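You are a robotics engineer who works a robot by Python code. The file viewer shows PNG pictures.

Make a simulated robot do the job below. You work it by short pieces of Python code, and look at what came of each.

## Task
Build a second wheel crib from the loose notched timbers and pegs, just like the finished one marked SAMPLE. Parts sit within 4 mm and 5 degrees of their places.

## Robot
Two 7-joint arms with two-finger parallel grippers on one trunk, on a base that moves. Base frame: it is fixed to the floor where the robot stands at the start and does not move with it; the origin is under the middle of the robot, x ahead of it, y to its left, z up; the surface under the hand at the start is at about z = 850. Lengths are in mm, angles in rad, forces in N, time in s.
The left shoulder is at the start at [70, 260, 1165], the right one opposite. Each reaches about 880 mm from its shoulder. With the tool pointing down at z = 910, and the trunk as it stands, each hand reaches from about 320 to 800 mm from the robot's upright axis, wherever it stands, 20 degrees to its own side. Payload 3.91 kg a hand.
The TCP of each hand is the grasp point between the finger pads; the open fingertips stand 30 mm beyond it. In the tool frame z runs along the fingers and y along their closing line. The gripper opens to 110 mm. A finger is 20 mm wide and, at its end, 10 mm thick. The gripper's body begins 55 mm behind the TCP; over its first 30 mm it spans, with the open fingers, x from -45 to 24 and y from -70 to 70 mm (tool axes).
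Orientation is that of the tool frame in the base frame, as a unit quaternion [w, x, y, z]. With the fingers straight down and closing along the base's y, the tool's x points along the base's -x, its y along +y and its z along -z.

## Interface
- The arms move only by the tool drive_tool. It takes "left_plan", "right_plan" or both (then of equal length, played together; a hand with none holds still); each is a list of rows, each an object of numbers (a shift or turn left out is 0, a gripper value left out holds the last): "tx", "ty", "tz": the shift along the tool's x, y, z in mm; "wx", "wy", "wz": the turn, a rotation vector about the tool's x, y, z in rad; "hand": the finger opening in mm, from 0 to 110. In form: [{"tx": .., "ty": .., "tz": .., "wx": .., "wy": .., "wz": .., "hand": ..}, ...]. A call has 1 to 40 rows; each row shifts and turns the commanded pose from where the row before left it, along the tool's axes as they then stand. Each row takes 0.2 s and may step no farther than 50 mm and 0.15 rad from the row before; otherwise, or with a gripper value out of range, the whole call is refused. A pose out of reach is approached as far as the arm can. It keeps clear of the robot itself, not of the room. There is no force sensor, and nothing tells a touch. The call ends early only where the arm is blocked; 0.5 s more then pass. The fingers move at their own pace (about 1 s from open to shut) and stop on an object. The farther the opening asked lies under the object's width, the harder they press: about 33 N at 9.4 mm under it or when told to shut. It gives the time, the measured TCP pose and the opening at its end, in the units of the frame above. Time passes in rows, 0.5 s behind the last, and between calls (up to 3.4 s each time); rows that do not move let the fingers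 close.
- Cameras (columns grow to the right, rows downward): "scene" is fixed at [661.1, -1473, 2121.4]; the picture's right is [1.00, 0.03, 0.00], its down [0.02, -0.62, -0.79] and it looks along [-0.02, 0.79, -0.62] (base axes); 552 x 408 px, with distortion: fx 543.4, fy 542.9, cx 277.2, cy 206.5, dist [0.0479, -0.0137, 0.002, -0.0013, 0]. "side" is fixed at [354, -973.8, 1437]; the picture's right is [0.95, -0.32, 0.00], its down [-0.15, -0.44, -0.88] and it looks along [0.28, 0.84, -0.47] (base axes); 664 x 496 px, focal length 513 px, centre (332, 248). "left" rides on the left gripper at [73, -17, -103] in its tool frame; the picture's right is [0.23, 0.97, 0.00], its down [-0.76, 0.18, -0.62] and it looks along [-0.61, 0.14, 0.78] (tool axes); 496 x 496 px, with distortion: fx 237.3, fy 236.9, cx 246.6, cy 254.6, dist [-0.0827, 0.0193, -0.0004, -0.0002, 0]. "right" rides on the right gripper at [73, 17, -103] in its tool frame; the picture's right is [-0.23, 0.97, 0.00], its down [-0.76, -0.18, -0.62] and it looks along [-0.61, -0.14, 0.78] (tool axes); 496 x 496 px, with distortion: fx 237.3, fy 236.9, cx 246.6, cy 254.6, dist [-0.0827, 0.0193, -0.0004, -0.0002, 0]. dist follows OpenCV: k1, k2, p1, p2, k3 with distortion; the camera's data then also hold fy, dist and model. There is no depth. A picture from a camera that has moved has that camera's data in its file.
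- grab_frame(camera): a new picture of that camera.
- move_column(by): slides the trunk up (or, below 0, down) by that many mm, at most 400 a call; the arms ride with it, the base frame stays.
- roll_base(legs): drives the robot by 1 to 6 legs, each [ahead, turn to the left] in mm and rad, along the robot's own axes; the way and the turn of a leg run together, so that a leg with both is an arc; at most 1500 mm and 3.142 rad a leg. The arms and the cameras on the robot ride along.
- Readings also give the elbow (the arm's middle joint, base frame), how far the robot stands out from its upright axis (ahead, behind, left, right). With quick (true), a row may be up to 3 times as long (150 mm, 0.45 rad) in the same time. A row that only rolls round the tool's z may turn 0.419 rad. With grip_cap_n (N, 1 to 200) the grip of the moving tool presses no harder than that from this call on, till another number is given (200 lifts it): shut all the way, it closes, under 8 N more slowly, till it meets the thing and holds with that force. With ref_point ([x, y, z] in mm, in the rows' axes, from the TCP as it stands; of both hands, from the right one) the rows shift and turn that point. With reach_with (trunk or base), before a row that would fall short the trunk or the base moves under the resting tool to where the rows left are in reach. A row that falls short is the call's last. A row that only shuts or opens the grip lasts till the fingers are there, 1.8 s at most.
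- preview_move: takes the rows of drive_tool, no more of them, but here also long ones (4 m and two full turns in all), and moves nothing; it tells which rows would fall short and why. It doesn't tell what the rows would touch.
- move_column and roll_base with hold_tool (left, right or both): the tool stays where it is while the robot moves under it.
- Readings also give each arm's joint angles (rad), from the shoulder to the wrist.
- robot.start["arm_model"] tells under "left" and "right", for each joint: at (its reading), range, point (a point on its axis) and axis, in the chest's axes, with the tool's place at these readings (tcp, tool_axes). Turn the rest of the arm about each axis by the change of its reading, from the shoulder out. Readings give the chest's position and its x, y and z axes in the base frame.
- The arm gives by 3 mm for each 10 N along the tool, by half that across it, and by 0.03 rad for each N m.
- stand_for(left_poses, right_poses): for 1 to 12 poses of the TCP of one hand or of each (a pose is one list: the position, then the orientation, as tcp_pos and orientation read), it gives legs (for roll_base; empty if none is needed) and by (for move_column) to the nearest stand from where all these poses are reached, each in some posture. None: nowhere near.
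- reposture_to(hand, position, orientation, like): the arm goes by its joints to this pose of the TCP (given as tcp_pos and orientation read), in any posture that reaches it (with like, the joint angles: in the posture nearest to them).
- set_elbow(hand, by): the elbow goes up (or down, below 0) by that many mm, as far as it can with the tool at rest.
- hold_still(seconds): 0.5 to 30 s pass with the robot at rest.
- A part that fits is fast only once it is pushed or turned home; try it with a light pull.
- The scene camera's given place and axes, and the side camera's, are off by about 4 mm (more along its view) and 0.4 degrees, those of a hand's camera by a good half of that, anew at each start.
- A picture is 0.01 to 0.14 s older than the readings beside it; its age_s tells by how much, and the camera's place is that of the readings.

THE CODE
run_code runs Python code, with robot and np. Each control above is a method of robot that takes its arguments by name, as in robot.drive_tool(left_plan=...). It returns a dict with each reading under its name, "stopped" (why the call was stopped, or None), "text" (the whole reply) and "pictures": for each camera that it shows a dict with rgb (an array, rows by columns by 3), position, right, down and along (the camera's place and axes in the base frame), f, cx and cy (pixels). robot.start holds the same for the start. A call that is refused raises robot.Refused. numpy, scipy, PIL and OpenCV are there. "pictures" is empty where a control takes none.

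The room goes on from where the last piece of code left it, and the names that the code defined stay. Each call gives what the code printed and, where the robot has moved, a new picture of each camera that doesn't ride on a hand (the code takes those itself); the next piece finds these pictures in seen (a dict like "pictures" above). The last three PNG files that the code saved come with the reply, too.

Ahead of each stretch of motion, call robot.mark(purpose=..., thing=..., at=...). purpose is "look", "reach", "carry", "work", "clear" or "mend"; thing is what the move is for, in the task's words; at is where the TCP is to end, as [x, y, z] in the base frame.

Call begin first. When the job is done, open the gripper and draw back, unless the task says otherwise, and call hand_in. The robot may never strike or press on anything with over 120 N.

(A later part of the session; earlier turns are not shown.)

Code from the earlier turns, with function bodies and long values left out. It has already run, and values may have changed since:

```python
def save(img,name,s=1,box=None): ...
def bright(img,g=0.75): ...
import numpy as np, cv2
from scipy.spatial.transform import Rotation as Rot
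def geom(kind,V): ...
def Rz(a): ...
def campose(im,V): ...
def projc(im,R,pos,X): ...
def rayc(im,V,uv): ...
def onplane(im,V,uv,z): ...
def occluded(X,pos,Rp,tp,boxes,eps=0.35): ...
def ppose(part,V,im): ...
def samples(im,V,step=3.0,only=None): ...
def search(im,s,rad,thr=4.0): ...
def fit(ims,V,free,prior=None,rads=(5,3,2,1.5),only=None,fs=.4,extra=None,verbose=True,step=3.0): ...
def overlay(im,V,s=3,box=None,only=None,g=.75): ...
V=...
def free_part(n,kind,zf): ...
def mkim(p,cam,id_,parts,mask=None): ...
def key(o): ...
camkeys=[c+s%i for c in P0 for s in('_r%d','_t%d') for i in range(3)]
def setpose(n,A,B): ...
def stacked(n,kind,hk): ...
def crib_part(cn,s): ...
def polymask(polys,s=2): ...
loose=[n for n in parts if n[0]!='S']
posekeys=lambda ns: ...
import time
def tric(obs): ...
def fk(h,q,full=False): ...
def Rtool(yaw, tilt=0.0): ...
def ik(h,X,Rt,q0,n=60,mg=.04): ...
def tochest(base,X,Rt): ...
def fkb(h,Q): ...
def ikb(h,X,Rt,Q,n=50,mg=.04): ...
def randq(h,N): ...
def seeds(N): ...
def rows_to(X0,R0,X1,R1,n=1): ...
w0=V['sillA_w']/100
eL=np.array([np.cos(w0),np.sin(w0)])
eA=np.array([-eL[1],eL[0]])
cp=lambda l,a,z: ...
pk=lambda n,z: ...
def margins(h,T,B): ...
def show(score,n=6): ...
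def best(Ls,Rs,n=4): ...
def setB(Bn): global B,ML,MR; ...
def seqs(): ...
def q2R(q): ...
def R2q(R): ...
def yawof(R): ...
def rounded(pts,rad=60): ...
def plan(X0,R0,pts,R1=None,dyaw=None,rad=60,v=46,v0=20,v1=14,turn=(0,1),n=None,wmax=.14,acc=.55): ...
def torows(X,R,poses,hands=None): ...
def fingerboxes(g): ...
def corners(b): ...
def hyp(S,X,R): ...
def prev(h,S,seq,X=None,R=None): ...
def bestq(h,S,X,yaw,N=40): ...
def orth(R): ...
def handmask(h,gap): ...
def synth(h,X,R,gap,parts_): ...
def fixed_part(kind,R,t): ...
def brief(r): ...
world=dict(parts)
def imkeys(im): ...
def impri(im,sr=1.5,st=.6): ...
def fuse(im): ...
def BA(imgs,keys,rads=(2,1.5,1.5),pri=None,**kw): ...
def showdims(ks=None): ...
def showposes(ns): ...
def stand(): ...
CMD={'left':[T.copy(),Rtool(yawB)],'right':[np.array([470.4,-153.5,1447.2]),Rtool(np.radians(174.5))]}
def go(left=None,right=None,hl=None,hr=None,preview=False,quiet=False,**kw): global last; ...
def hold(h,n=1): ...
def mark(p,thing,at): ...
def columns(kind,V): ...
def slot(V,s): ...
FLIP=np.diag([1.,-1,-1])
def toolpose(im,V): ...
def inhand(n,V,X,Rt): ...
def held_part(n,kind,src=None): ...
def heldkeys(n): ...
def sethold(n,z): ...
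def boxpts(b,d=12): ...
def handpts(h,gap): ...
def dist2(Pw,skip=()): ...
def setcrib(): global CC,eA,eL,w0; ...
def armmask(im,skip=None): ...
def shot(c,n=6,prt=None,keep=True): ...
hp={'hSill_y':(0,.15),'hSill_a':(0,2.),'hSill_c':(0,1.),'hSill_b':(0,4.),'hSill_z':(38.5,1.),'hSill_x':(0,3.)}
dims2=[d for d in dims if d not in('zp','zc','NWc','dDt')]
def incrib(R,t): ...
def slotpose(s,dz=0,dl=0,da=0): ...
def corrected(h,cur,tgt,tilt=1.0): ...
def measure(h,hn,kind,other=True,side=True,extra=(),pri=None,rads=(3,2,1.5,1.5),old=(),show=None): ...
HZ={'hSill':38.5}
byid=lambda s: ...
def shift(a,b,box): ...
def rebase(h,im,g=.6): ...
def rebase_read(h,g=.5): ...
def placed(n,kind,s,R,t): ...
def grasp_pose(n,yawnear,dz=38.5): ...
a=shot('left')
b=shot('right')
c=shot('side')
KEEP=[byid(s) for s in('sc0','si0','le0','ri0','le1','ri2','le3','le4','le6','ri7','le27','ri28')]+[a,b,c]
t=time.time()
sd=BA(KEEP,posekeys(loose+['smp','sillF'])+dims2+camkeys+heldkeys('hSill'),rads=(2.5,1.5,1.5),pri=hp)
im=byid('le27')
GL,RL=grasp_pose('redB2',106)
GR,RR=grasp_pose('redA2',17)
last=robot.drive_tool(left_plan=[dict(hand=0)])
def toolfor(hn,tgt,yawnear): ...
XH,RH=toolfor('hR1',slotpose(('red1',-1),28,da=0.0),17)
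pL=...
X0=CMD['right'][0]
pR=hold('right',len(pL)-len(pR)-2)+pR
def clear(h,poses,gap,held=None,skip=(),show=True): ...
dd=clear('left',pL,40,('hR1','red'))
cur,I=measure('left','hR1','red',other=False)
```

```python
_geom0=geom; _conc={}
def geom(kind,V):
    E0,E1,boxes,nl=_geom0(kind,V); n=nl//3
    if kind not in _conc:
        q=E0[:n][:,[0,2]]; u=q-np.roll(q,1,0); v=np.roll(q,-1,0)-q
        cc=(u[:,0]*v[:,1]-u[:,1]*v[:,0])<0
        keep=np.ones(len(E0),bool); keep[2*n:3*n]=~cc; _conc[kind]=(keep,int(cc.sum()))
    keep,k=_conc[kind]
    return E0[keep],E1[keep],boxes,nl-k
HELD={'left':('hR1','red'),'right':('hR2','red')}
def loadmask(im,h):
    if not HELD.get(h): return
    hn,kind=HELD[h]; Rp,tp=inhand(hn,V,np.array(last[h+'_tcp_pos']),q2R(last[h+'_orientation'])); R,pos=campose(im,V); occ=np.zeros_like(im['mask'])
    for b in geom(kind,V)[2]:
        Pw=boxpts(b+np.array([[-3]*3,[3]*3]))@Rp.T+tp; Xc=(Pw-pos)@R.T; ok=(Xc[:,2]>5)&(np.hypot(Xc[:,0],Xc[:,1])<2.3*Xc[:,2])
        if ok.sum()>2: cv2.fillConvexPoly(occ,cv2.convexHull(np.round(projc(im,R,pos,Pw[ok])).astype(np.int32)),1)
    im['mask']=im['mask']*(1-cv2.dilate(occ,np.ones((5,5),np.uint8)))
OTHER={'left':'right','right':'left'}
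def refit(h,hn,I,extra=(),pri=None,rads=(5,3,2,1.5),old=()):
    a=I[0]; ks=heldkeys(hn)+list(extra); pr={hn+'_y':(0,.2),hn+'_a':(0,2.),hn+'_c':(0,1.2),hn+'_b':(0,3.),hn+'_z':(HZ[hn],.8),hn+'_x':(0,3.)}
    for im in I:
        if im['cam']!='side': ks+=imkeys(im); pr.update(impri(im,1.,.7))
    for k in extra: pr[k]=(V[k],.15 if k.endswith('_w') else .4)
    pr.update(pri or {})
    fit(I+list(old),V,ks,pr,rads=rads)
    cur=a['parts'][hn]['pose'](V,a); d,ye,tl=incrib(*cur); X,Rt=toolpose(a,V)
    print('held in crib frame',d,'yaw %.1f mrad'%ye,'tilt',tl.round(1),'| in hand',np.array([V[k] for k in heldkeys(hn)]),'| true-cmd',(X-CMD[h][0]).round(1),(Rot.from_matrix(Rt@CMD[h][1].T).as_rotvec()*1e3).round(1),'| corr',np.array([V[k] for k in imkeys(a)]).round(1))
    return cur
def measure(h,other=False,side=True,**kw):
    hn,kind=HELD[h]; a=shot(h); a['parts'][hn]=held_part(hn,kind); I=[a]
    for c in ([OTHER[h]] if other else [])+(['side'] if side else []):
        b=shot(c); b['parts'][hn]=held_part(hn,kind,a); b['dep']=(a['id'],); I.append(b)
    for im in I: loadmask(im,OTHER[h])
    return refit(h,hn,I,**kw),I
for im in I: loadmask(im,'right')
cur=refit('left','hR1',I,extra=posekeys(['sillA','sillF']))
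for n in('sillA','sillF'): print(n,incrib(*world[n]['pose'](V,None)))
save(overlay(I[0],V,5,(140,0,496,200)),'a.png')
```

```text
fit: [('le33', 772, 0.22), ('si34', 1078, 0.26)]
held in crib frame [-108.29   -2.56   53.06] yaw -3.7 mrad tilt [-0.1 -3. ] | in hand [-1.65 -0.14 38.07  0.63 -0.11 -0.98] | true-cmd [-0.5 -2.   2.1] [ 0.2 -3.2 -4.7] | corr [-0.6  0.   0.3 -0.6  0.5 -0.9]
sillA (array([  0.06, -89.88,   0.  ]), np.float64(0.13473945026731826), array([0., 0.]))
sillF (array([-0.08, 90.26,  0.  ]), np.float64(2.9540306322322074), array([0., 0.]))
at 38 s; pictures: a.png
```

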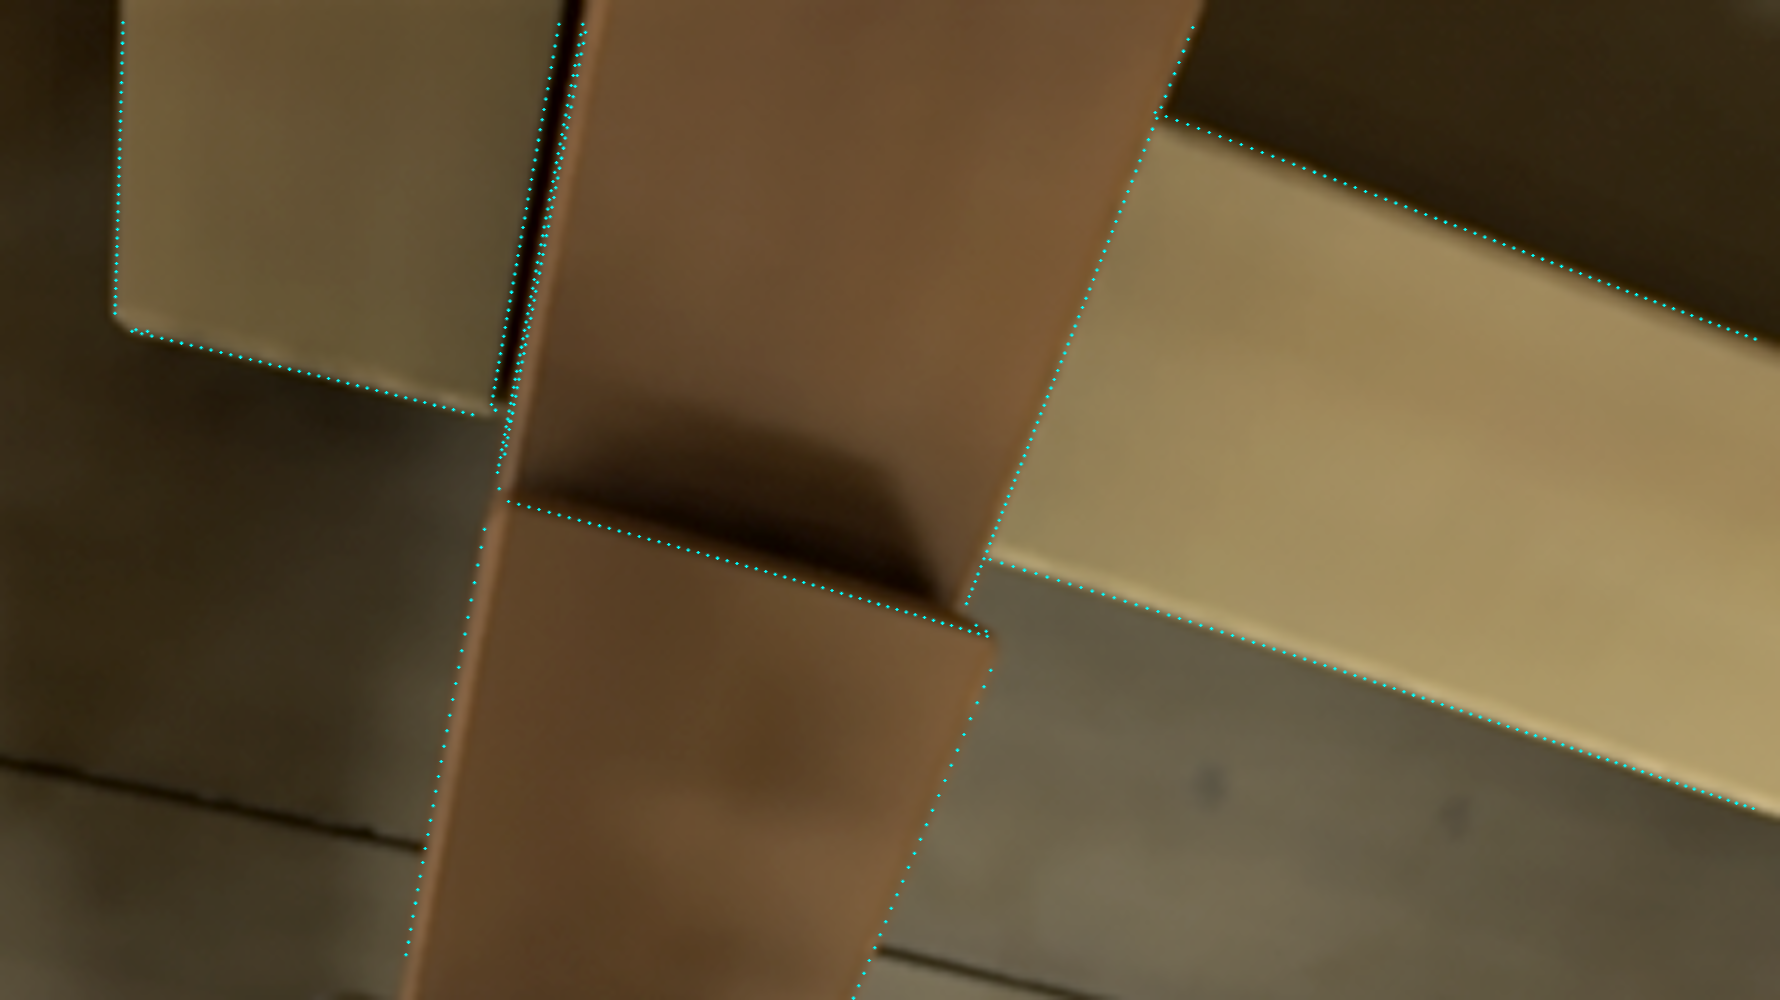

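```python
def tool_target(h,s,dz,dl=0,da=0,dw=0):
    R,t=slotpose(s,dz,dl,da); return toolfor(HELD[h][0],(Rz(dw*1e-3)@R,t),np.degrees(yawof(CMD[h][1])))
def rebase(h,im,g=.85,gr=.6):
    X,Rt=toolpose(im,V); w=Rot.from_matrix(Rt@CMD[h][1].T).as_rotvec()
    CMD[h]=[CMD[h][0]+g*(X-CMD[h][0]),Rot.from_rotvec(gr*w).as_matrix()@CMD[h][1]]
rebase('left',I[0])
s=('red1',-1); X1,R1=tool_target('left',s,25); X2,_=tool_target('left',s,21.5); X3,_=tool_target('left',s,18.5)
go(left=[(X1,R1),(X2,R1),(X3,R1)])
cur,I=measure('left',rads=(3,2,1.5))
save(overlay(I[0],V,3,(0,0,496,400)),'a.png'); save(bright(I[1]['rgb']),'b.png',9,(200,225,350,320))
```

```text
t38.6 left n3 cmd [534.3 -72.3 929. ] yaw 16.61 read-cmd [-1.1  1.1 -0.1] [ 0.6 -4.   5.2] gap 39.6 chest 1398.7 [ 1.32  0.07 -2.05  1.82 -1.14 -0.36  0.56]
fit: [('le35', 697, 0.2), ('si36', 1069, 0.26)]
held in crib frame [-110.48   -0.66   40.68] yaw 3.8 mrad tilt [ 1.  -2.7] | in hand [-1.69 -0.1  38.21  0.42 -0.11 -0.57] | true-cmd [-0.9  0.3 -0.2] [ 1.3 -2.6  4.2] | corr [ 0.1 -1.   0.1  0.6 -0.3  0.2]
at 39 s; pictures: scene, side, a.png, b.png
```

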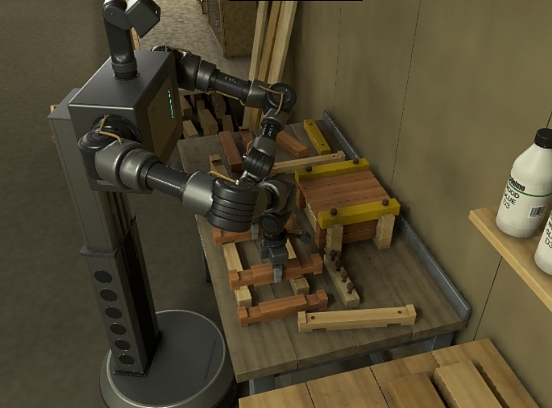

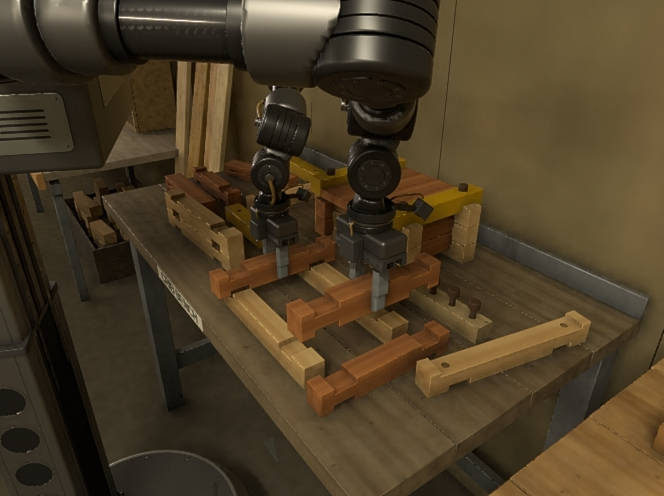

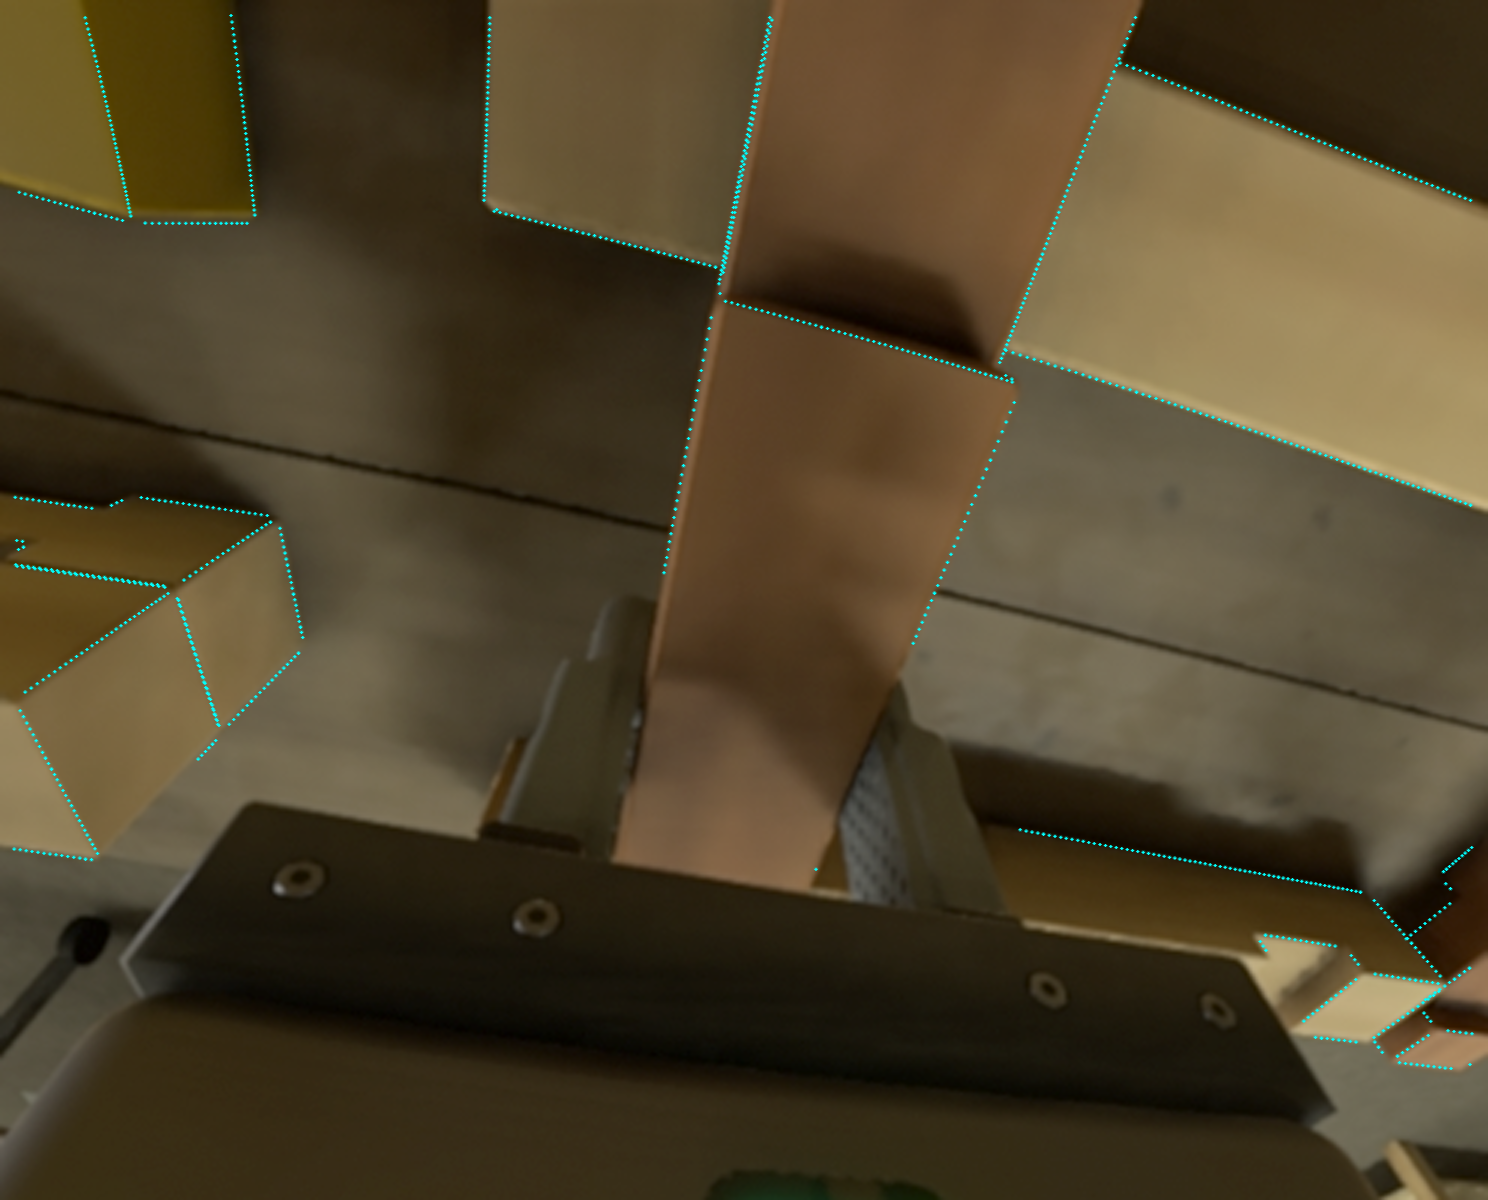

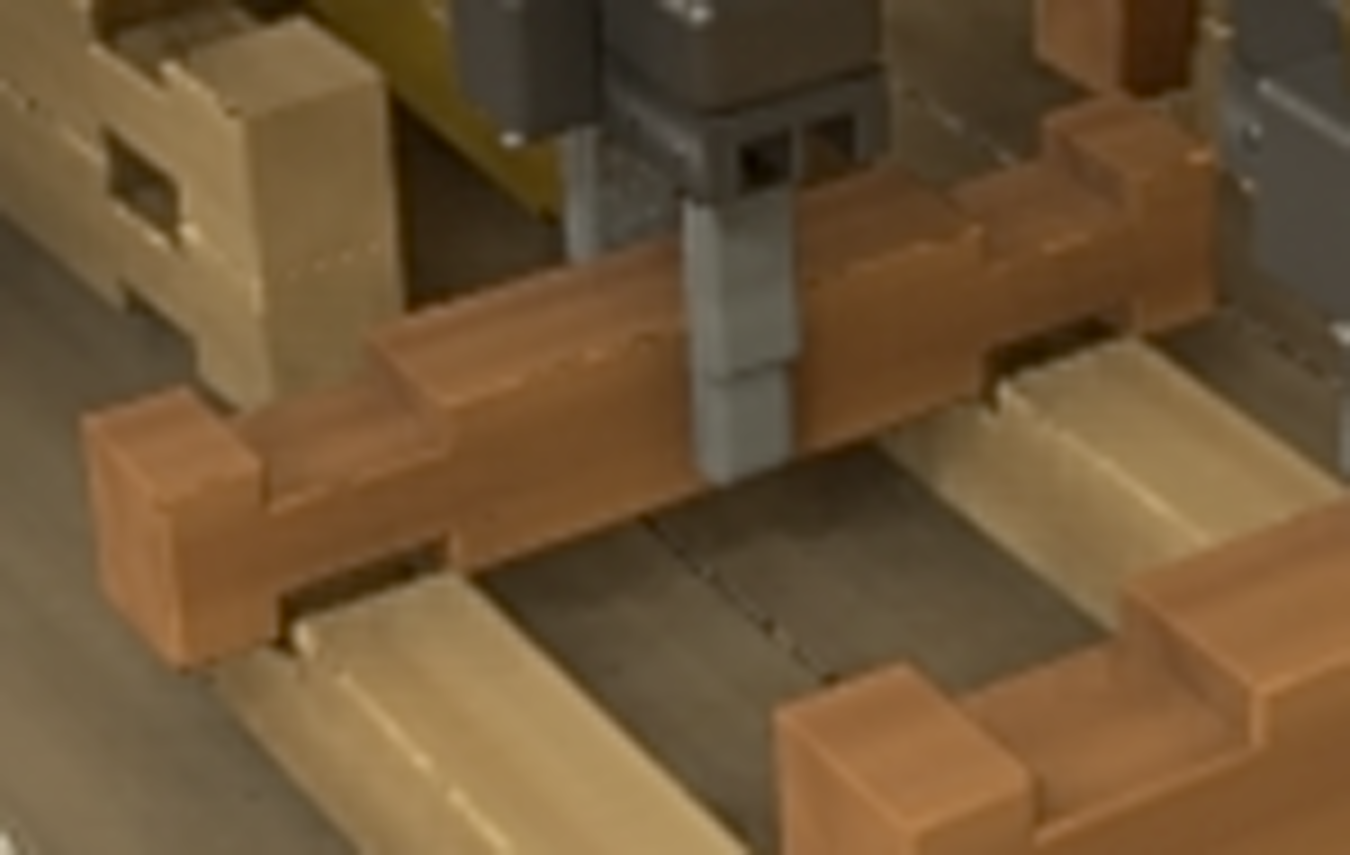

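```python
rebase('left',I[0],.6,.4)
X1,R1=tool_target('left',s,14); X2,_=tool_target('left',s,10.5); X3,_=tool_target('left',s,7.5)
go(left=[(X1,R1),(X2,R1),(X3,R1)])
cur,I=measure('left',rads=(3,2,1.5))
```

```text
t39.6 left n3 cmd [534.3 -72.2 918.2] yaw 16.64 read-cmd [ 0.2  1.  -1.4] [ 0.6 -4.   2.8] gap 39.6 chest 1398.7 [ 1.3   0.07 -2.06  1.79 -1.13 -0.37  0.52]
fit: [('le37', 695, 0.19), ('si38', 1078, 0.25)]
held in crib frame [-110.29   -0.48   29.44] yaw 2.6 mrad tilt [ 1.1 -3.6] | in hand [-1.66 -0.1  38.23  0.48  0.08 -0.6 ] | true-cmd [-0.7  0.1 -0.6] [ 1.6 -3.2  2.5] | corr [-0.1 -0.9  0.   0.2  0.4 -0.7]
at 40 s; pictures: scene, side
```

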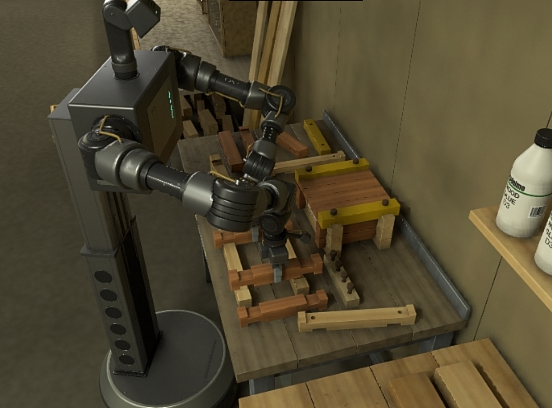

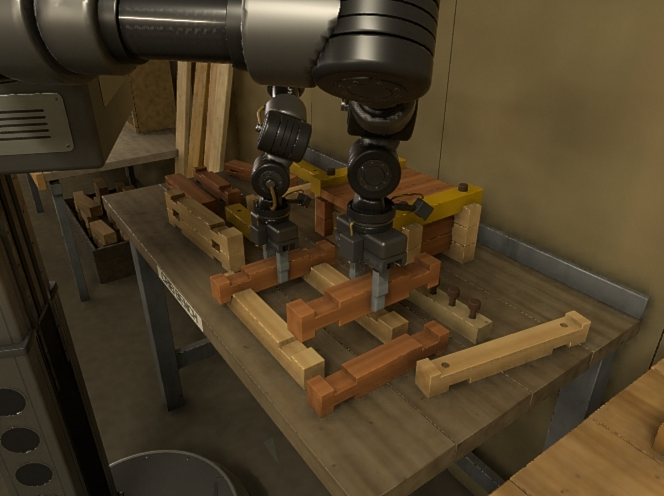

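```python
X,R=CMD['left']; z=incrib(*cur)[0][2]-slot(V,s)[1][2]
go(left=[(X-[0,0,z*.7],R),(X-[0,0,z+2],R)])
cur,I=measure('left',rads=(3,2,1.5),extra=posekeys(['sillA','sillF']))
for n in('sillA','sillF'): print(n,incrib(*world[n]['pose'](V,None)))
print(slot(V,s)); save(overlay(I[1],V,9,(200,225,350,320)),'b.png')
```

```text
t40.2 left n2 cmd [534.3 -72.2 909.3] yaw 16.64 read-cmd [0.2 1.3 0.9] [ 0.3 -2.   4.8] gap 39.6 chest 1398.8 [ 1.29  0.07 -2.06  1.77 -1.12 -0.37  0.5 ]
fit: [('le39', 661, 0.18), ('si40', 1075, 0.27)]
held in crib frame [-110.68    0.49   22.47] yaw 3.9 mrad tilt [-0.1 -0.8] | in hand [-1.69 -0.09 38.2   0.46 -1.09 -0.5 ] | true-cmd [0.2 0.9 1.3] [ 0. -2.  4.] | corr [-0.5 -0.1  0.9 -0.   0.7 -0.6]
sillA (array([  0.06, -89.92,   0.  ]), np.float64(0.36712615746914423), array([0., 0.]))
sillF (array([-0.52, 90.5 ,  0.  ]), np.float64(2.657888773957673), array([0., 0.]))
(1.5707963267948966, (np.float64(-109.94795166450021), 0, np.float64(22.555491045083574)))
at 40 s; pictures: scene, side, b.png
```

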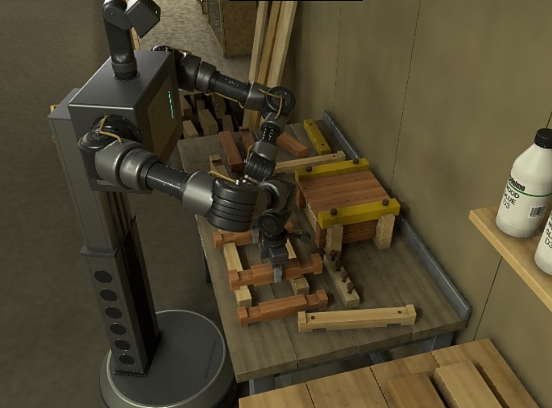

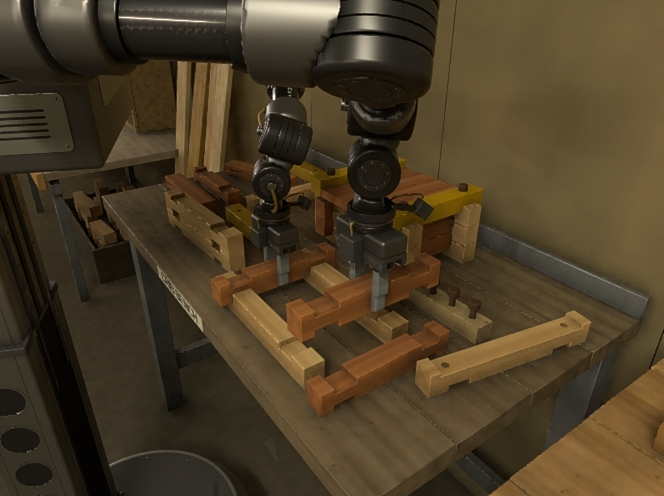

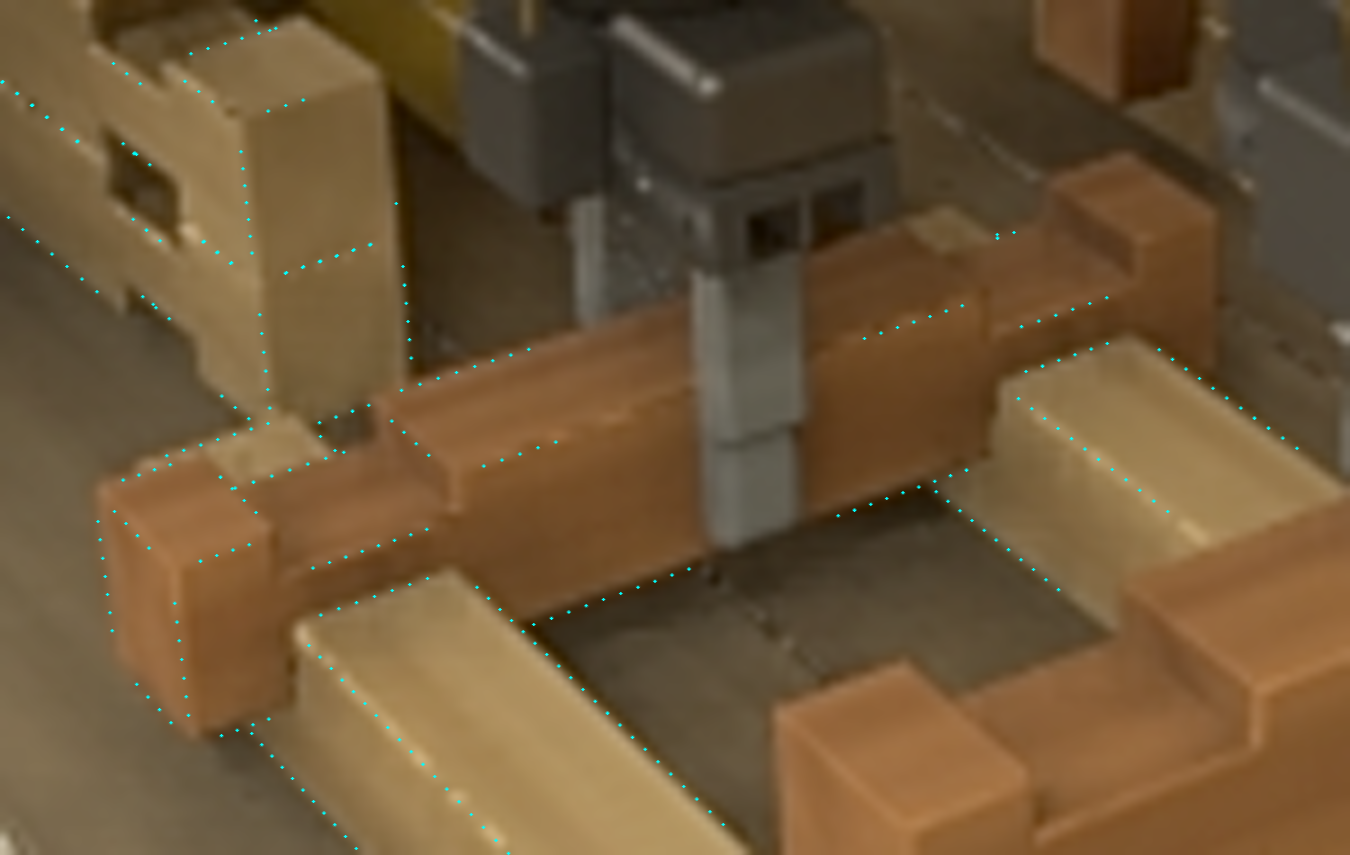

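```python
placed('red1L','red',s,*cur); HELD['left']=None
SUP={}
def seat(s):
    """seat pose of slot s from the two timbers it rests on, as they really lie"""
    w,t=slot(V,s); Rn,tn=slotpose(s); ps=[]
    for n in SUP[s[0]]:
        R,p=world[n]['pose'](V,None); d=R[:,0]
        if s[0] in('cap','plank'): off=t[0]*np.sign(d[:2]@eL)
        else: off=(V['a'] if s[0][:3]=='red' else V['b'])*np.sign((tn-p)@d)
        ps.append(p+d*off)
    d=ps[1]-ps[0]; d=d*np.sign(d@Rn[:,0]); c=(ps[0]+ps[1])/2; c[2]=tn[2]
    return Rz(np.arctan2(d[1],d[0])),c,np.linalg.norm(d[:2])
def tool_target(h,s,dz,dl=0,da=0,dw=0):
    R,t,_=seat(s); return toolfor(HELD[h][0],(Rz(dw*1e-3)@R,t+np.r_[dl*eL+da*eA,dz]),np.degrees(yawof(CMD[h][1])))
def err(cur,s):
    R,t,sp=seat(s); d=cur[1]-t; ye=(yawof(cur[0])-yawof(R)+np.pi/2)%np.pi-np.pi/2
    e=np.array([d[:2]@eL,d[:2]@eA,d[2],ye*1e3]); print('>>> from seat: along %.2f across %.2f height %.2f yaw %.1f mrad; support spacing %.2f'%(*e,sp)); return e
SUP['red1']=('sillA','sillF'); s=('red1',1); print(seat(s)[2],incrib(*seat(s)[:2]))
CMD['left'][0][2]+=0
GL,RL=grasp_pose('mid2',-70); X0=CMD['left'][0]; HL=GL+[0,0,62]
pL=plan(*CMD['left'],[[X0[0],X0[1],1000],[500,100,1005],HL],RL,rad=[50,80],v0=20,v1=15,turn=(.2,.95))
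XH,RH=tool_target('right',s,28)
pR=plan(*CMD['right'],[XH+[0,0,50],XH],RH,v=25,v0=15,v1=8,rad=40,turn=(0,.6)); pR=hold('right',max(0,len(pL)-len(pR)))+pR
clear('left',pL,62); clear('right',pR[-9:],40,('hR2','red')); print(min(np.linalg.norm(a[0]-b[0]) for a,b in zip(pL,pR)),len(pL),len(pR))
print(go(left=pL,right=pR,preview=True))
```

```text
180.6679528699206 (array([109.72,   0.46,  22.56]), np.float64(3.2241388918432534), array([0., 0.]))
clear left red1L:10 red1L:28 red1L:51 mid2:46 mid2:42 mid2:45 mid2:41 mid2:35 mid2:34 mid2:34 mid2:33 mid2:32 mid2:30 mid2:28 mid2:28
clear right redA1:87 redA1:87 redA1:87 sillF:80 sillF:70 sillA:56 sillA:34 sillA:17 sillA:6
302.0636859629833 15 15
left hand would fall short: row 13, 14, 15 (row 13: joint 3, 4 at its end (1 is at the shoulder); short by 6.0 mm and 0.035 rad; the last pose is in reach with the trunk moved by -450.0 mm; with reach_with the robot looks for a place from which the rows are in reach)
at 40 s; pictures: scene, side
```

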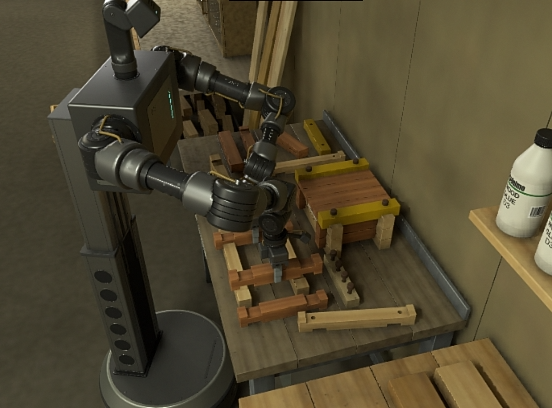

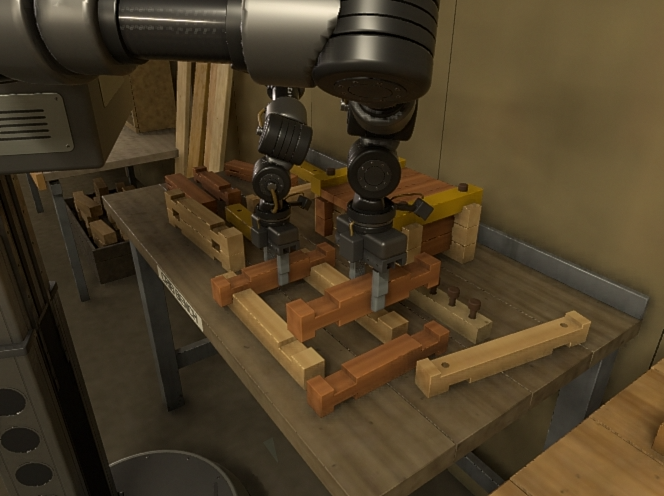

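```python
dm=RL[:,0].copy(); print(dm)
for dzt in(0,30):
  for off,hz in((90,62),(50,55),(0,45)):
    o=np.array([0,0,-dzt]); HL=GL+dm*off+[0,0,hz]
    p=plan(*CMD['left'],[[X0[0],X0[1],1000-dzt],HL+o],RL,rad=[50],v0=20,v1=15,turn=(.2,.95))
    p2=plan(*p[-1],[GL+dm*off*.6+[0,0,20]+o,GL+o],RL)
    p3=plan(*p2[-1],[GL+[0,0,20]+o,GL+[100,0,35]+o],RL,rad=20)
    print(dzt,off,hz,len(p),len(p2),go(left=p+p2+p3,preview=True)[:160])
```

```text
[ 0.34 -0.94  0.  ]
0 90 62 14 4 every row is in reach
0 50 55 14 3 left hand would fall short: row 14 (row 14: joint 3, 4 at its end (1 is at the shoulder); short by 14.0 mm and 0.017 rad; another posture of the arm reaches the
0 0 45 14 3 left hand would fall short: row 14 (row 14: joint 3, 4 at its end (1 is at the shoulder); short by 19.0 mm and 0.0 rad; another posture of the arm reaches the l
30 90 62 14 4 every row is in reach
30 50 55 14 3 every row is in reach
30 0 45 14 3 every row is in reach
at 40 s; pictures: scene, side
```

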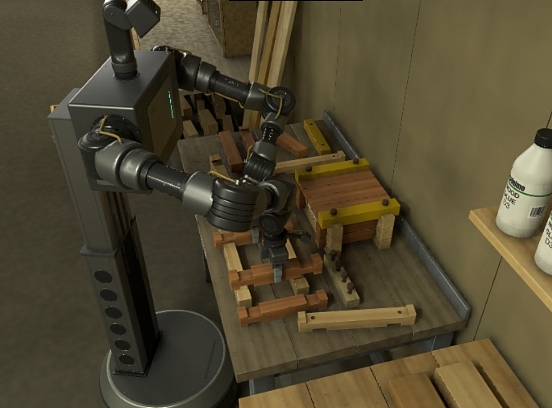

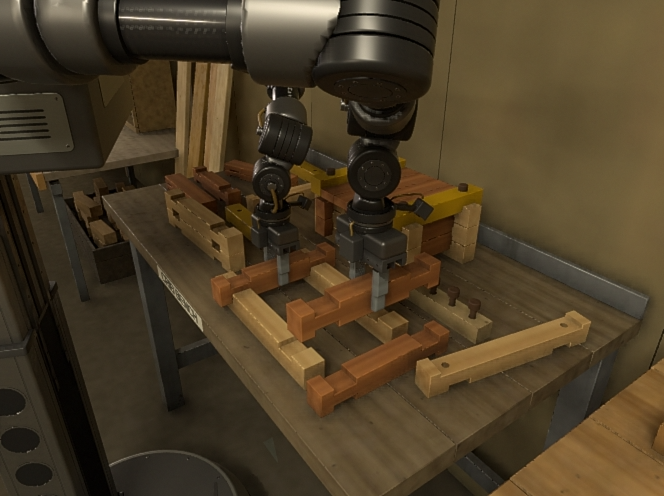

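```python
HL=GL+dm*100+[0,0,62]
pL=plan(*CMD['left'],[[X0[0],X0[1],1000],HL],RL,rad=[50],v0=20,v1=15,turn=(.2,.95))
pR=plan(*CMD['right'],[XH+[0,0,50],XH],RH,v=25,v0=15,v1=8,rad=40,turn=(0,.6)); pR=hold('right',max(0,len(pL)-len(pR)))+pR
dd=clear('left',pL,62); assert min(dd)>8
mark('clear','left cross timber, second course',HL)
last=robot.drive_tool(left_plan=[dict(hand=62)])
mark('carry','right cross timber, second course',XH-[0,0,28])
go(left=pL,right=pR)
cur,I=measure('right',extra=posekeys(['sillA','sillF','red1L'])); err(cur,s)
for n in('sillA','sillF','red1L'): print(n,incrib(*world[n]['pose'](V,None)))
save(overlay(I[0],V,3,(0,0,496,400)),'a.png'); save(overlay(I[1],V,6,(190,200,460,420)),'b.png')
```

```text
clear left red1L:10 red1L:25 red1L:42 red1L:50 mid2:50 mid2:42 mid2:36 mid2:32 mid2:32 mid2:30 mid2:28 mid2:28 mid2:28 mid2:28
t44.3 left n14 cmd [442.9 103.  994.8] yaw -70.01 read-cmd [ 0.9  0.4 -2.3] [-1.6  1.1 -3.5] gap 61.9 chest 1398.7 [ 1.4   0.42 -2.19  2.5  -1.25 -0.64 -0.68]
t44.3 right n14 cmd [ 596.1 -282.9  939. ] yaw 16.85 read-cmd [ 0.8 -2.   0. ] [0.  0.  2.9] gap 39.9 chest 1398.7 [ 1.41  0.31 -2.08  1.72 -1.04 -0.23 -0.58]
fit: [('ri41', 705, 0.2), ('si42', 1421, 0.25)]
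held in crib frame [112.05   1.99  51.52] yaw 5.2 mrad tilt [ 3. -0.] | in hand [ 1.36  0.85 38.69  3.09 -0.17  2.42] | true-cmd [ 0.6 -1.4  1.2] [-0.  -0.2  4.4] | corr [ 0.2  0.6  0.3 -0.4  1.  -0.6]
>>> from seat: along 2.00 across 1.53 height 28.96 yaw 6.1 mrad; support spacing 180.60
sillA (array([  0.02, -89.87,   0.  ]), np.float64(0.2816333695681017), array([0., 0.]))
sillF (array([ 0.17, 90.52,  0.  ]), np.float64(2.086661787356725), array([0., 0.]))
red1L (array([-110.95,    0.6 ,   22.56]), np.float64(4.209988946487719), array([0., 0.]))
at 44 s; pictures: scene, side, a.png, b.png
```

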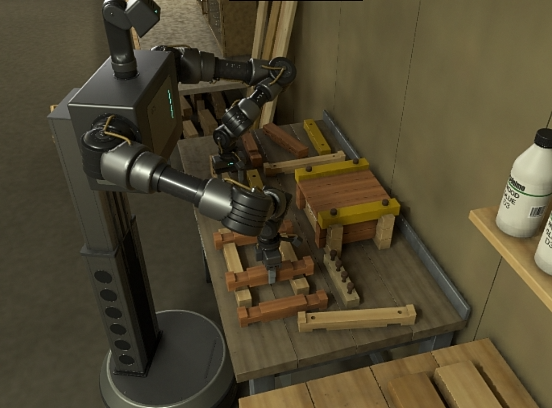

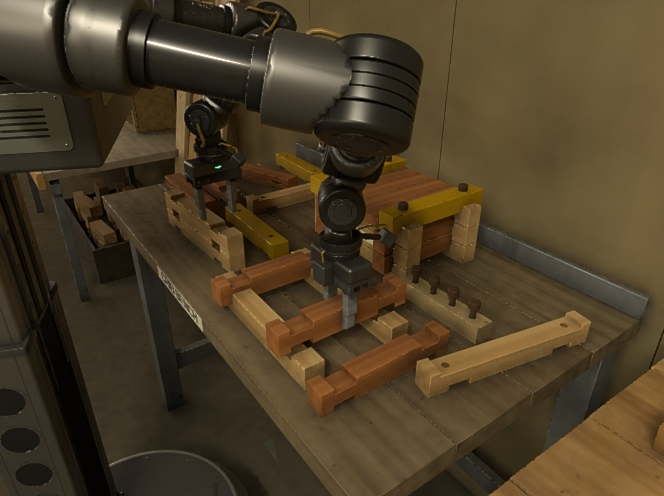

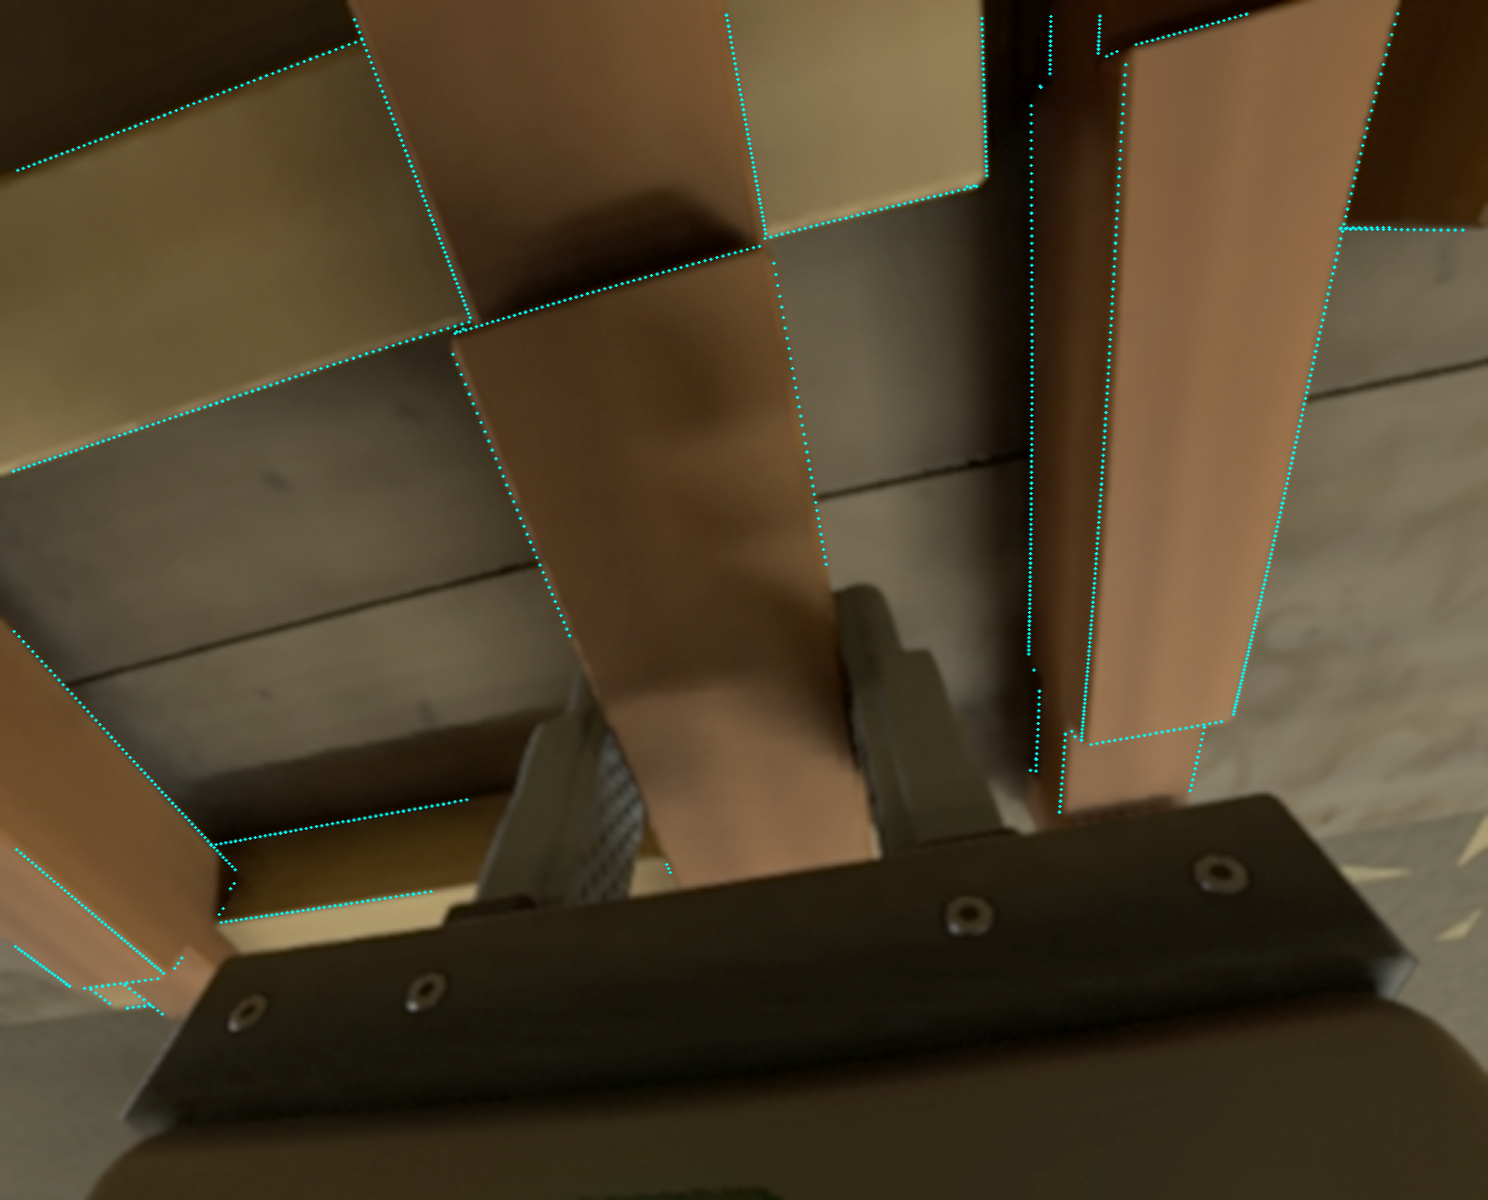

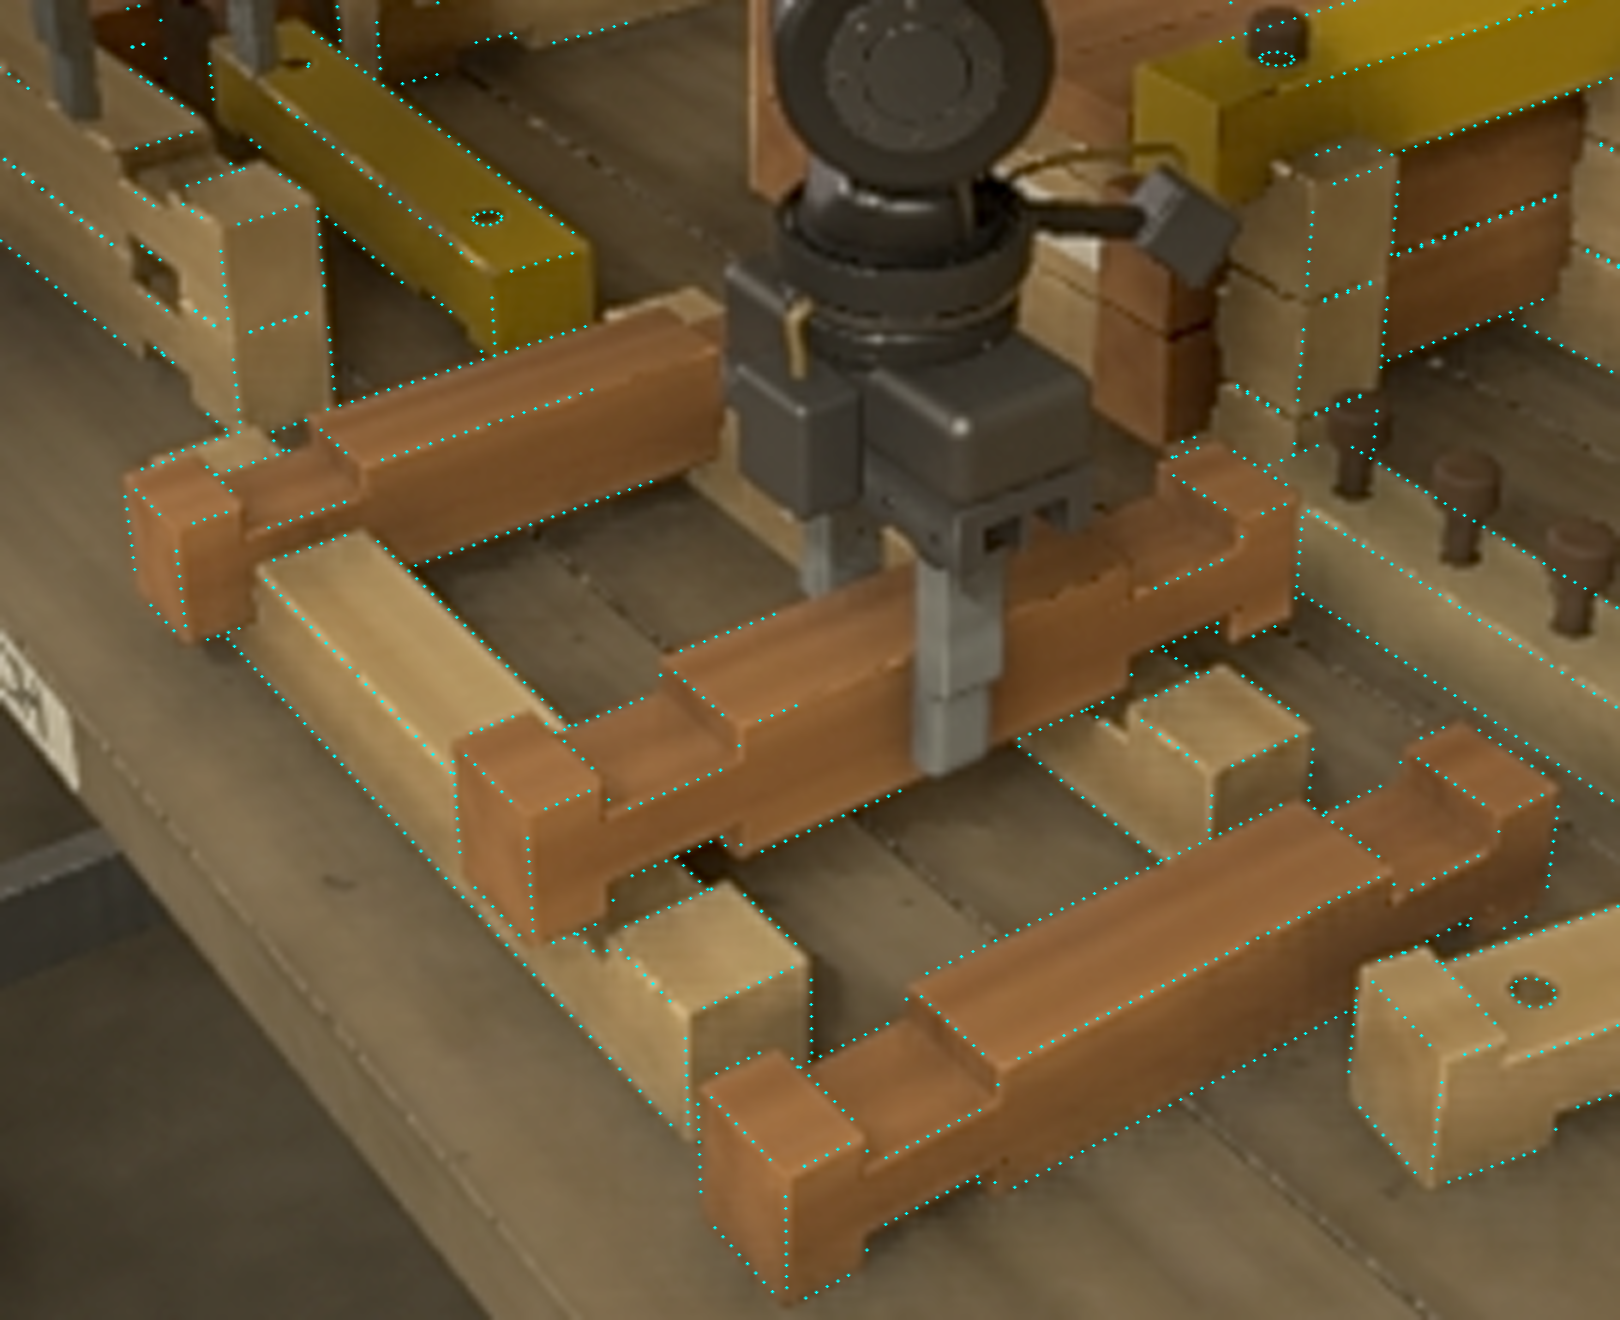

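```python
def frozen(im,names):
    for n in names:
        if n in im['parts']:
            R,t=im['parts'][n]['pose'](V,im); im['parts'][n]=fixed_part(im['parts'][n]['kind'],R,t)
i31=byid('ri31'); i31['parts'].pop('sillF',None)
rk=[k for k in camkeys if k.startswith('right')]
hp2={'hR2_y':(0,.1),'hR2_a':(0,1.5),'hR2_c':(0,.7),'hR2_b':(0,3.),'hR2_z':(38.5,.8),'hR2_x':(0,3.)}
sd=BA([byid(k) for k in('ri0','ri2','ri7','ri28','ri31','si0','le1','le6')]+I,rk+heldkeys('hR2')+posekeys(['sillF','red1L','redA1','redA2','topA']),pri=hp2,rads=(2,1.5,1.5))
print(np.array([V[k] for k in rk]))
cur=refit('right','hR2',I,extra=posekeys(['sillA','sillF','red1L']),rads=(2,1.5)); err(cur,s)
for n in('sillA','sillF','red1L'): print(n,incrib(*world[n]['pose'](V,None)))
```

```text
fit: [('ri0', 859, 0.22), ('ri2', 1155, 0.2), ('ri7', 846, 0.15), ('ri28', 853, 0.15), ('ri31', 441, 0.15), ('si0', 2025, 0.22), ('le1', 1701, 0.2), ('le6', 722, 0.17), ('ri41', 704, 0.16), ('si42', 1421, 0.25)]
[-1.53  2.09 -1.36  0.19 -0.66  0.46]
fit: [('ri41', 710, 0.16), ('si42', 1422, 0.25)]
held in crib frame [112.25   1.62  51.8 ] yaw 6.6 mrad tilt [ 0.5 -0.4] | in hand [ 1.01  0.14 38.24  0.42  0.09  0.84] | true-cmd [ 0.8 -2.3  1. ] [ 0.2 -0.3  4.3] | corr [ 0.3  0.3  0.3  0.5  0.7 -0.6]
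>>> from seat: along 2.18 across 1.38 height 29.25 yaw 8.1 mrad; support spacing 180.33
sillA (array([ -0.01, -89.96,   0.  ]), np.float64(0.31422033582850784), array([0., 0.]))
sillF (array([ 0.26, 90.18,  0.  ]), np.float64(2.0886004612168385), array([0., 0.]))
red1L (array([-111.07,    0.85,   22.56]), np.float64(13.33437824036654), array([0., 0.]))
at 44 s; pictures: none, as the robot has not moved
```

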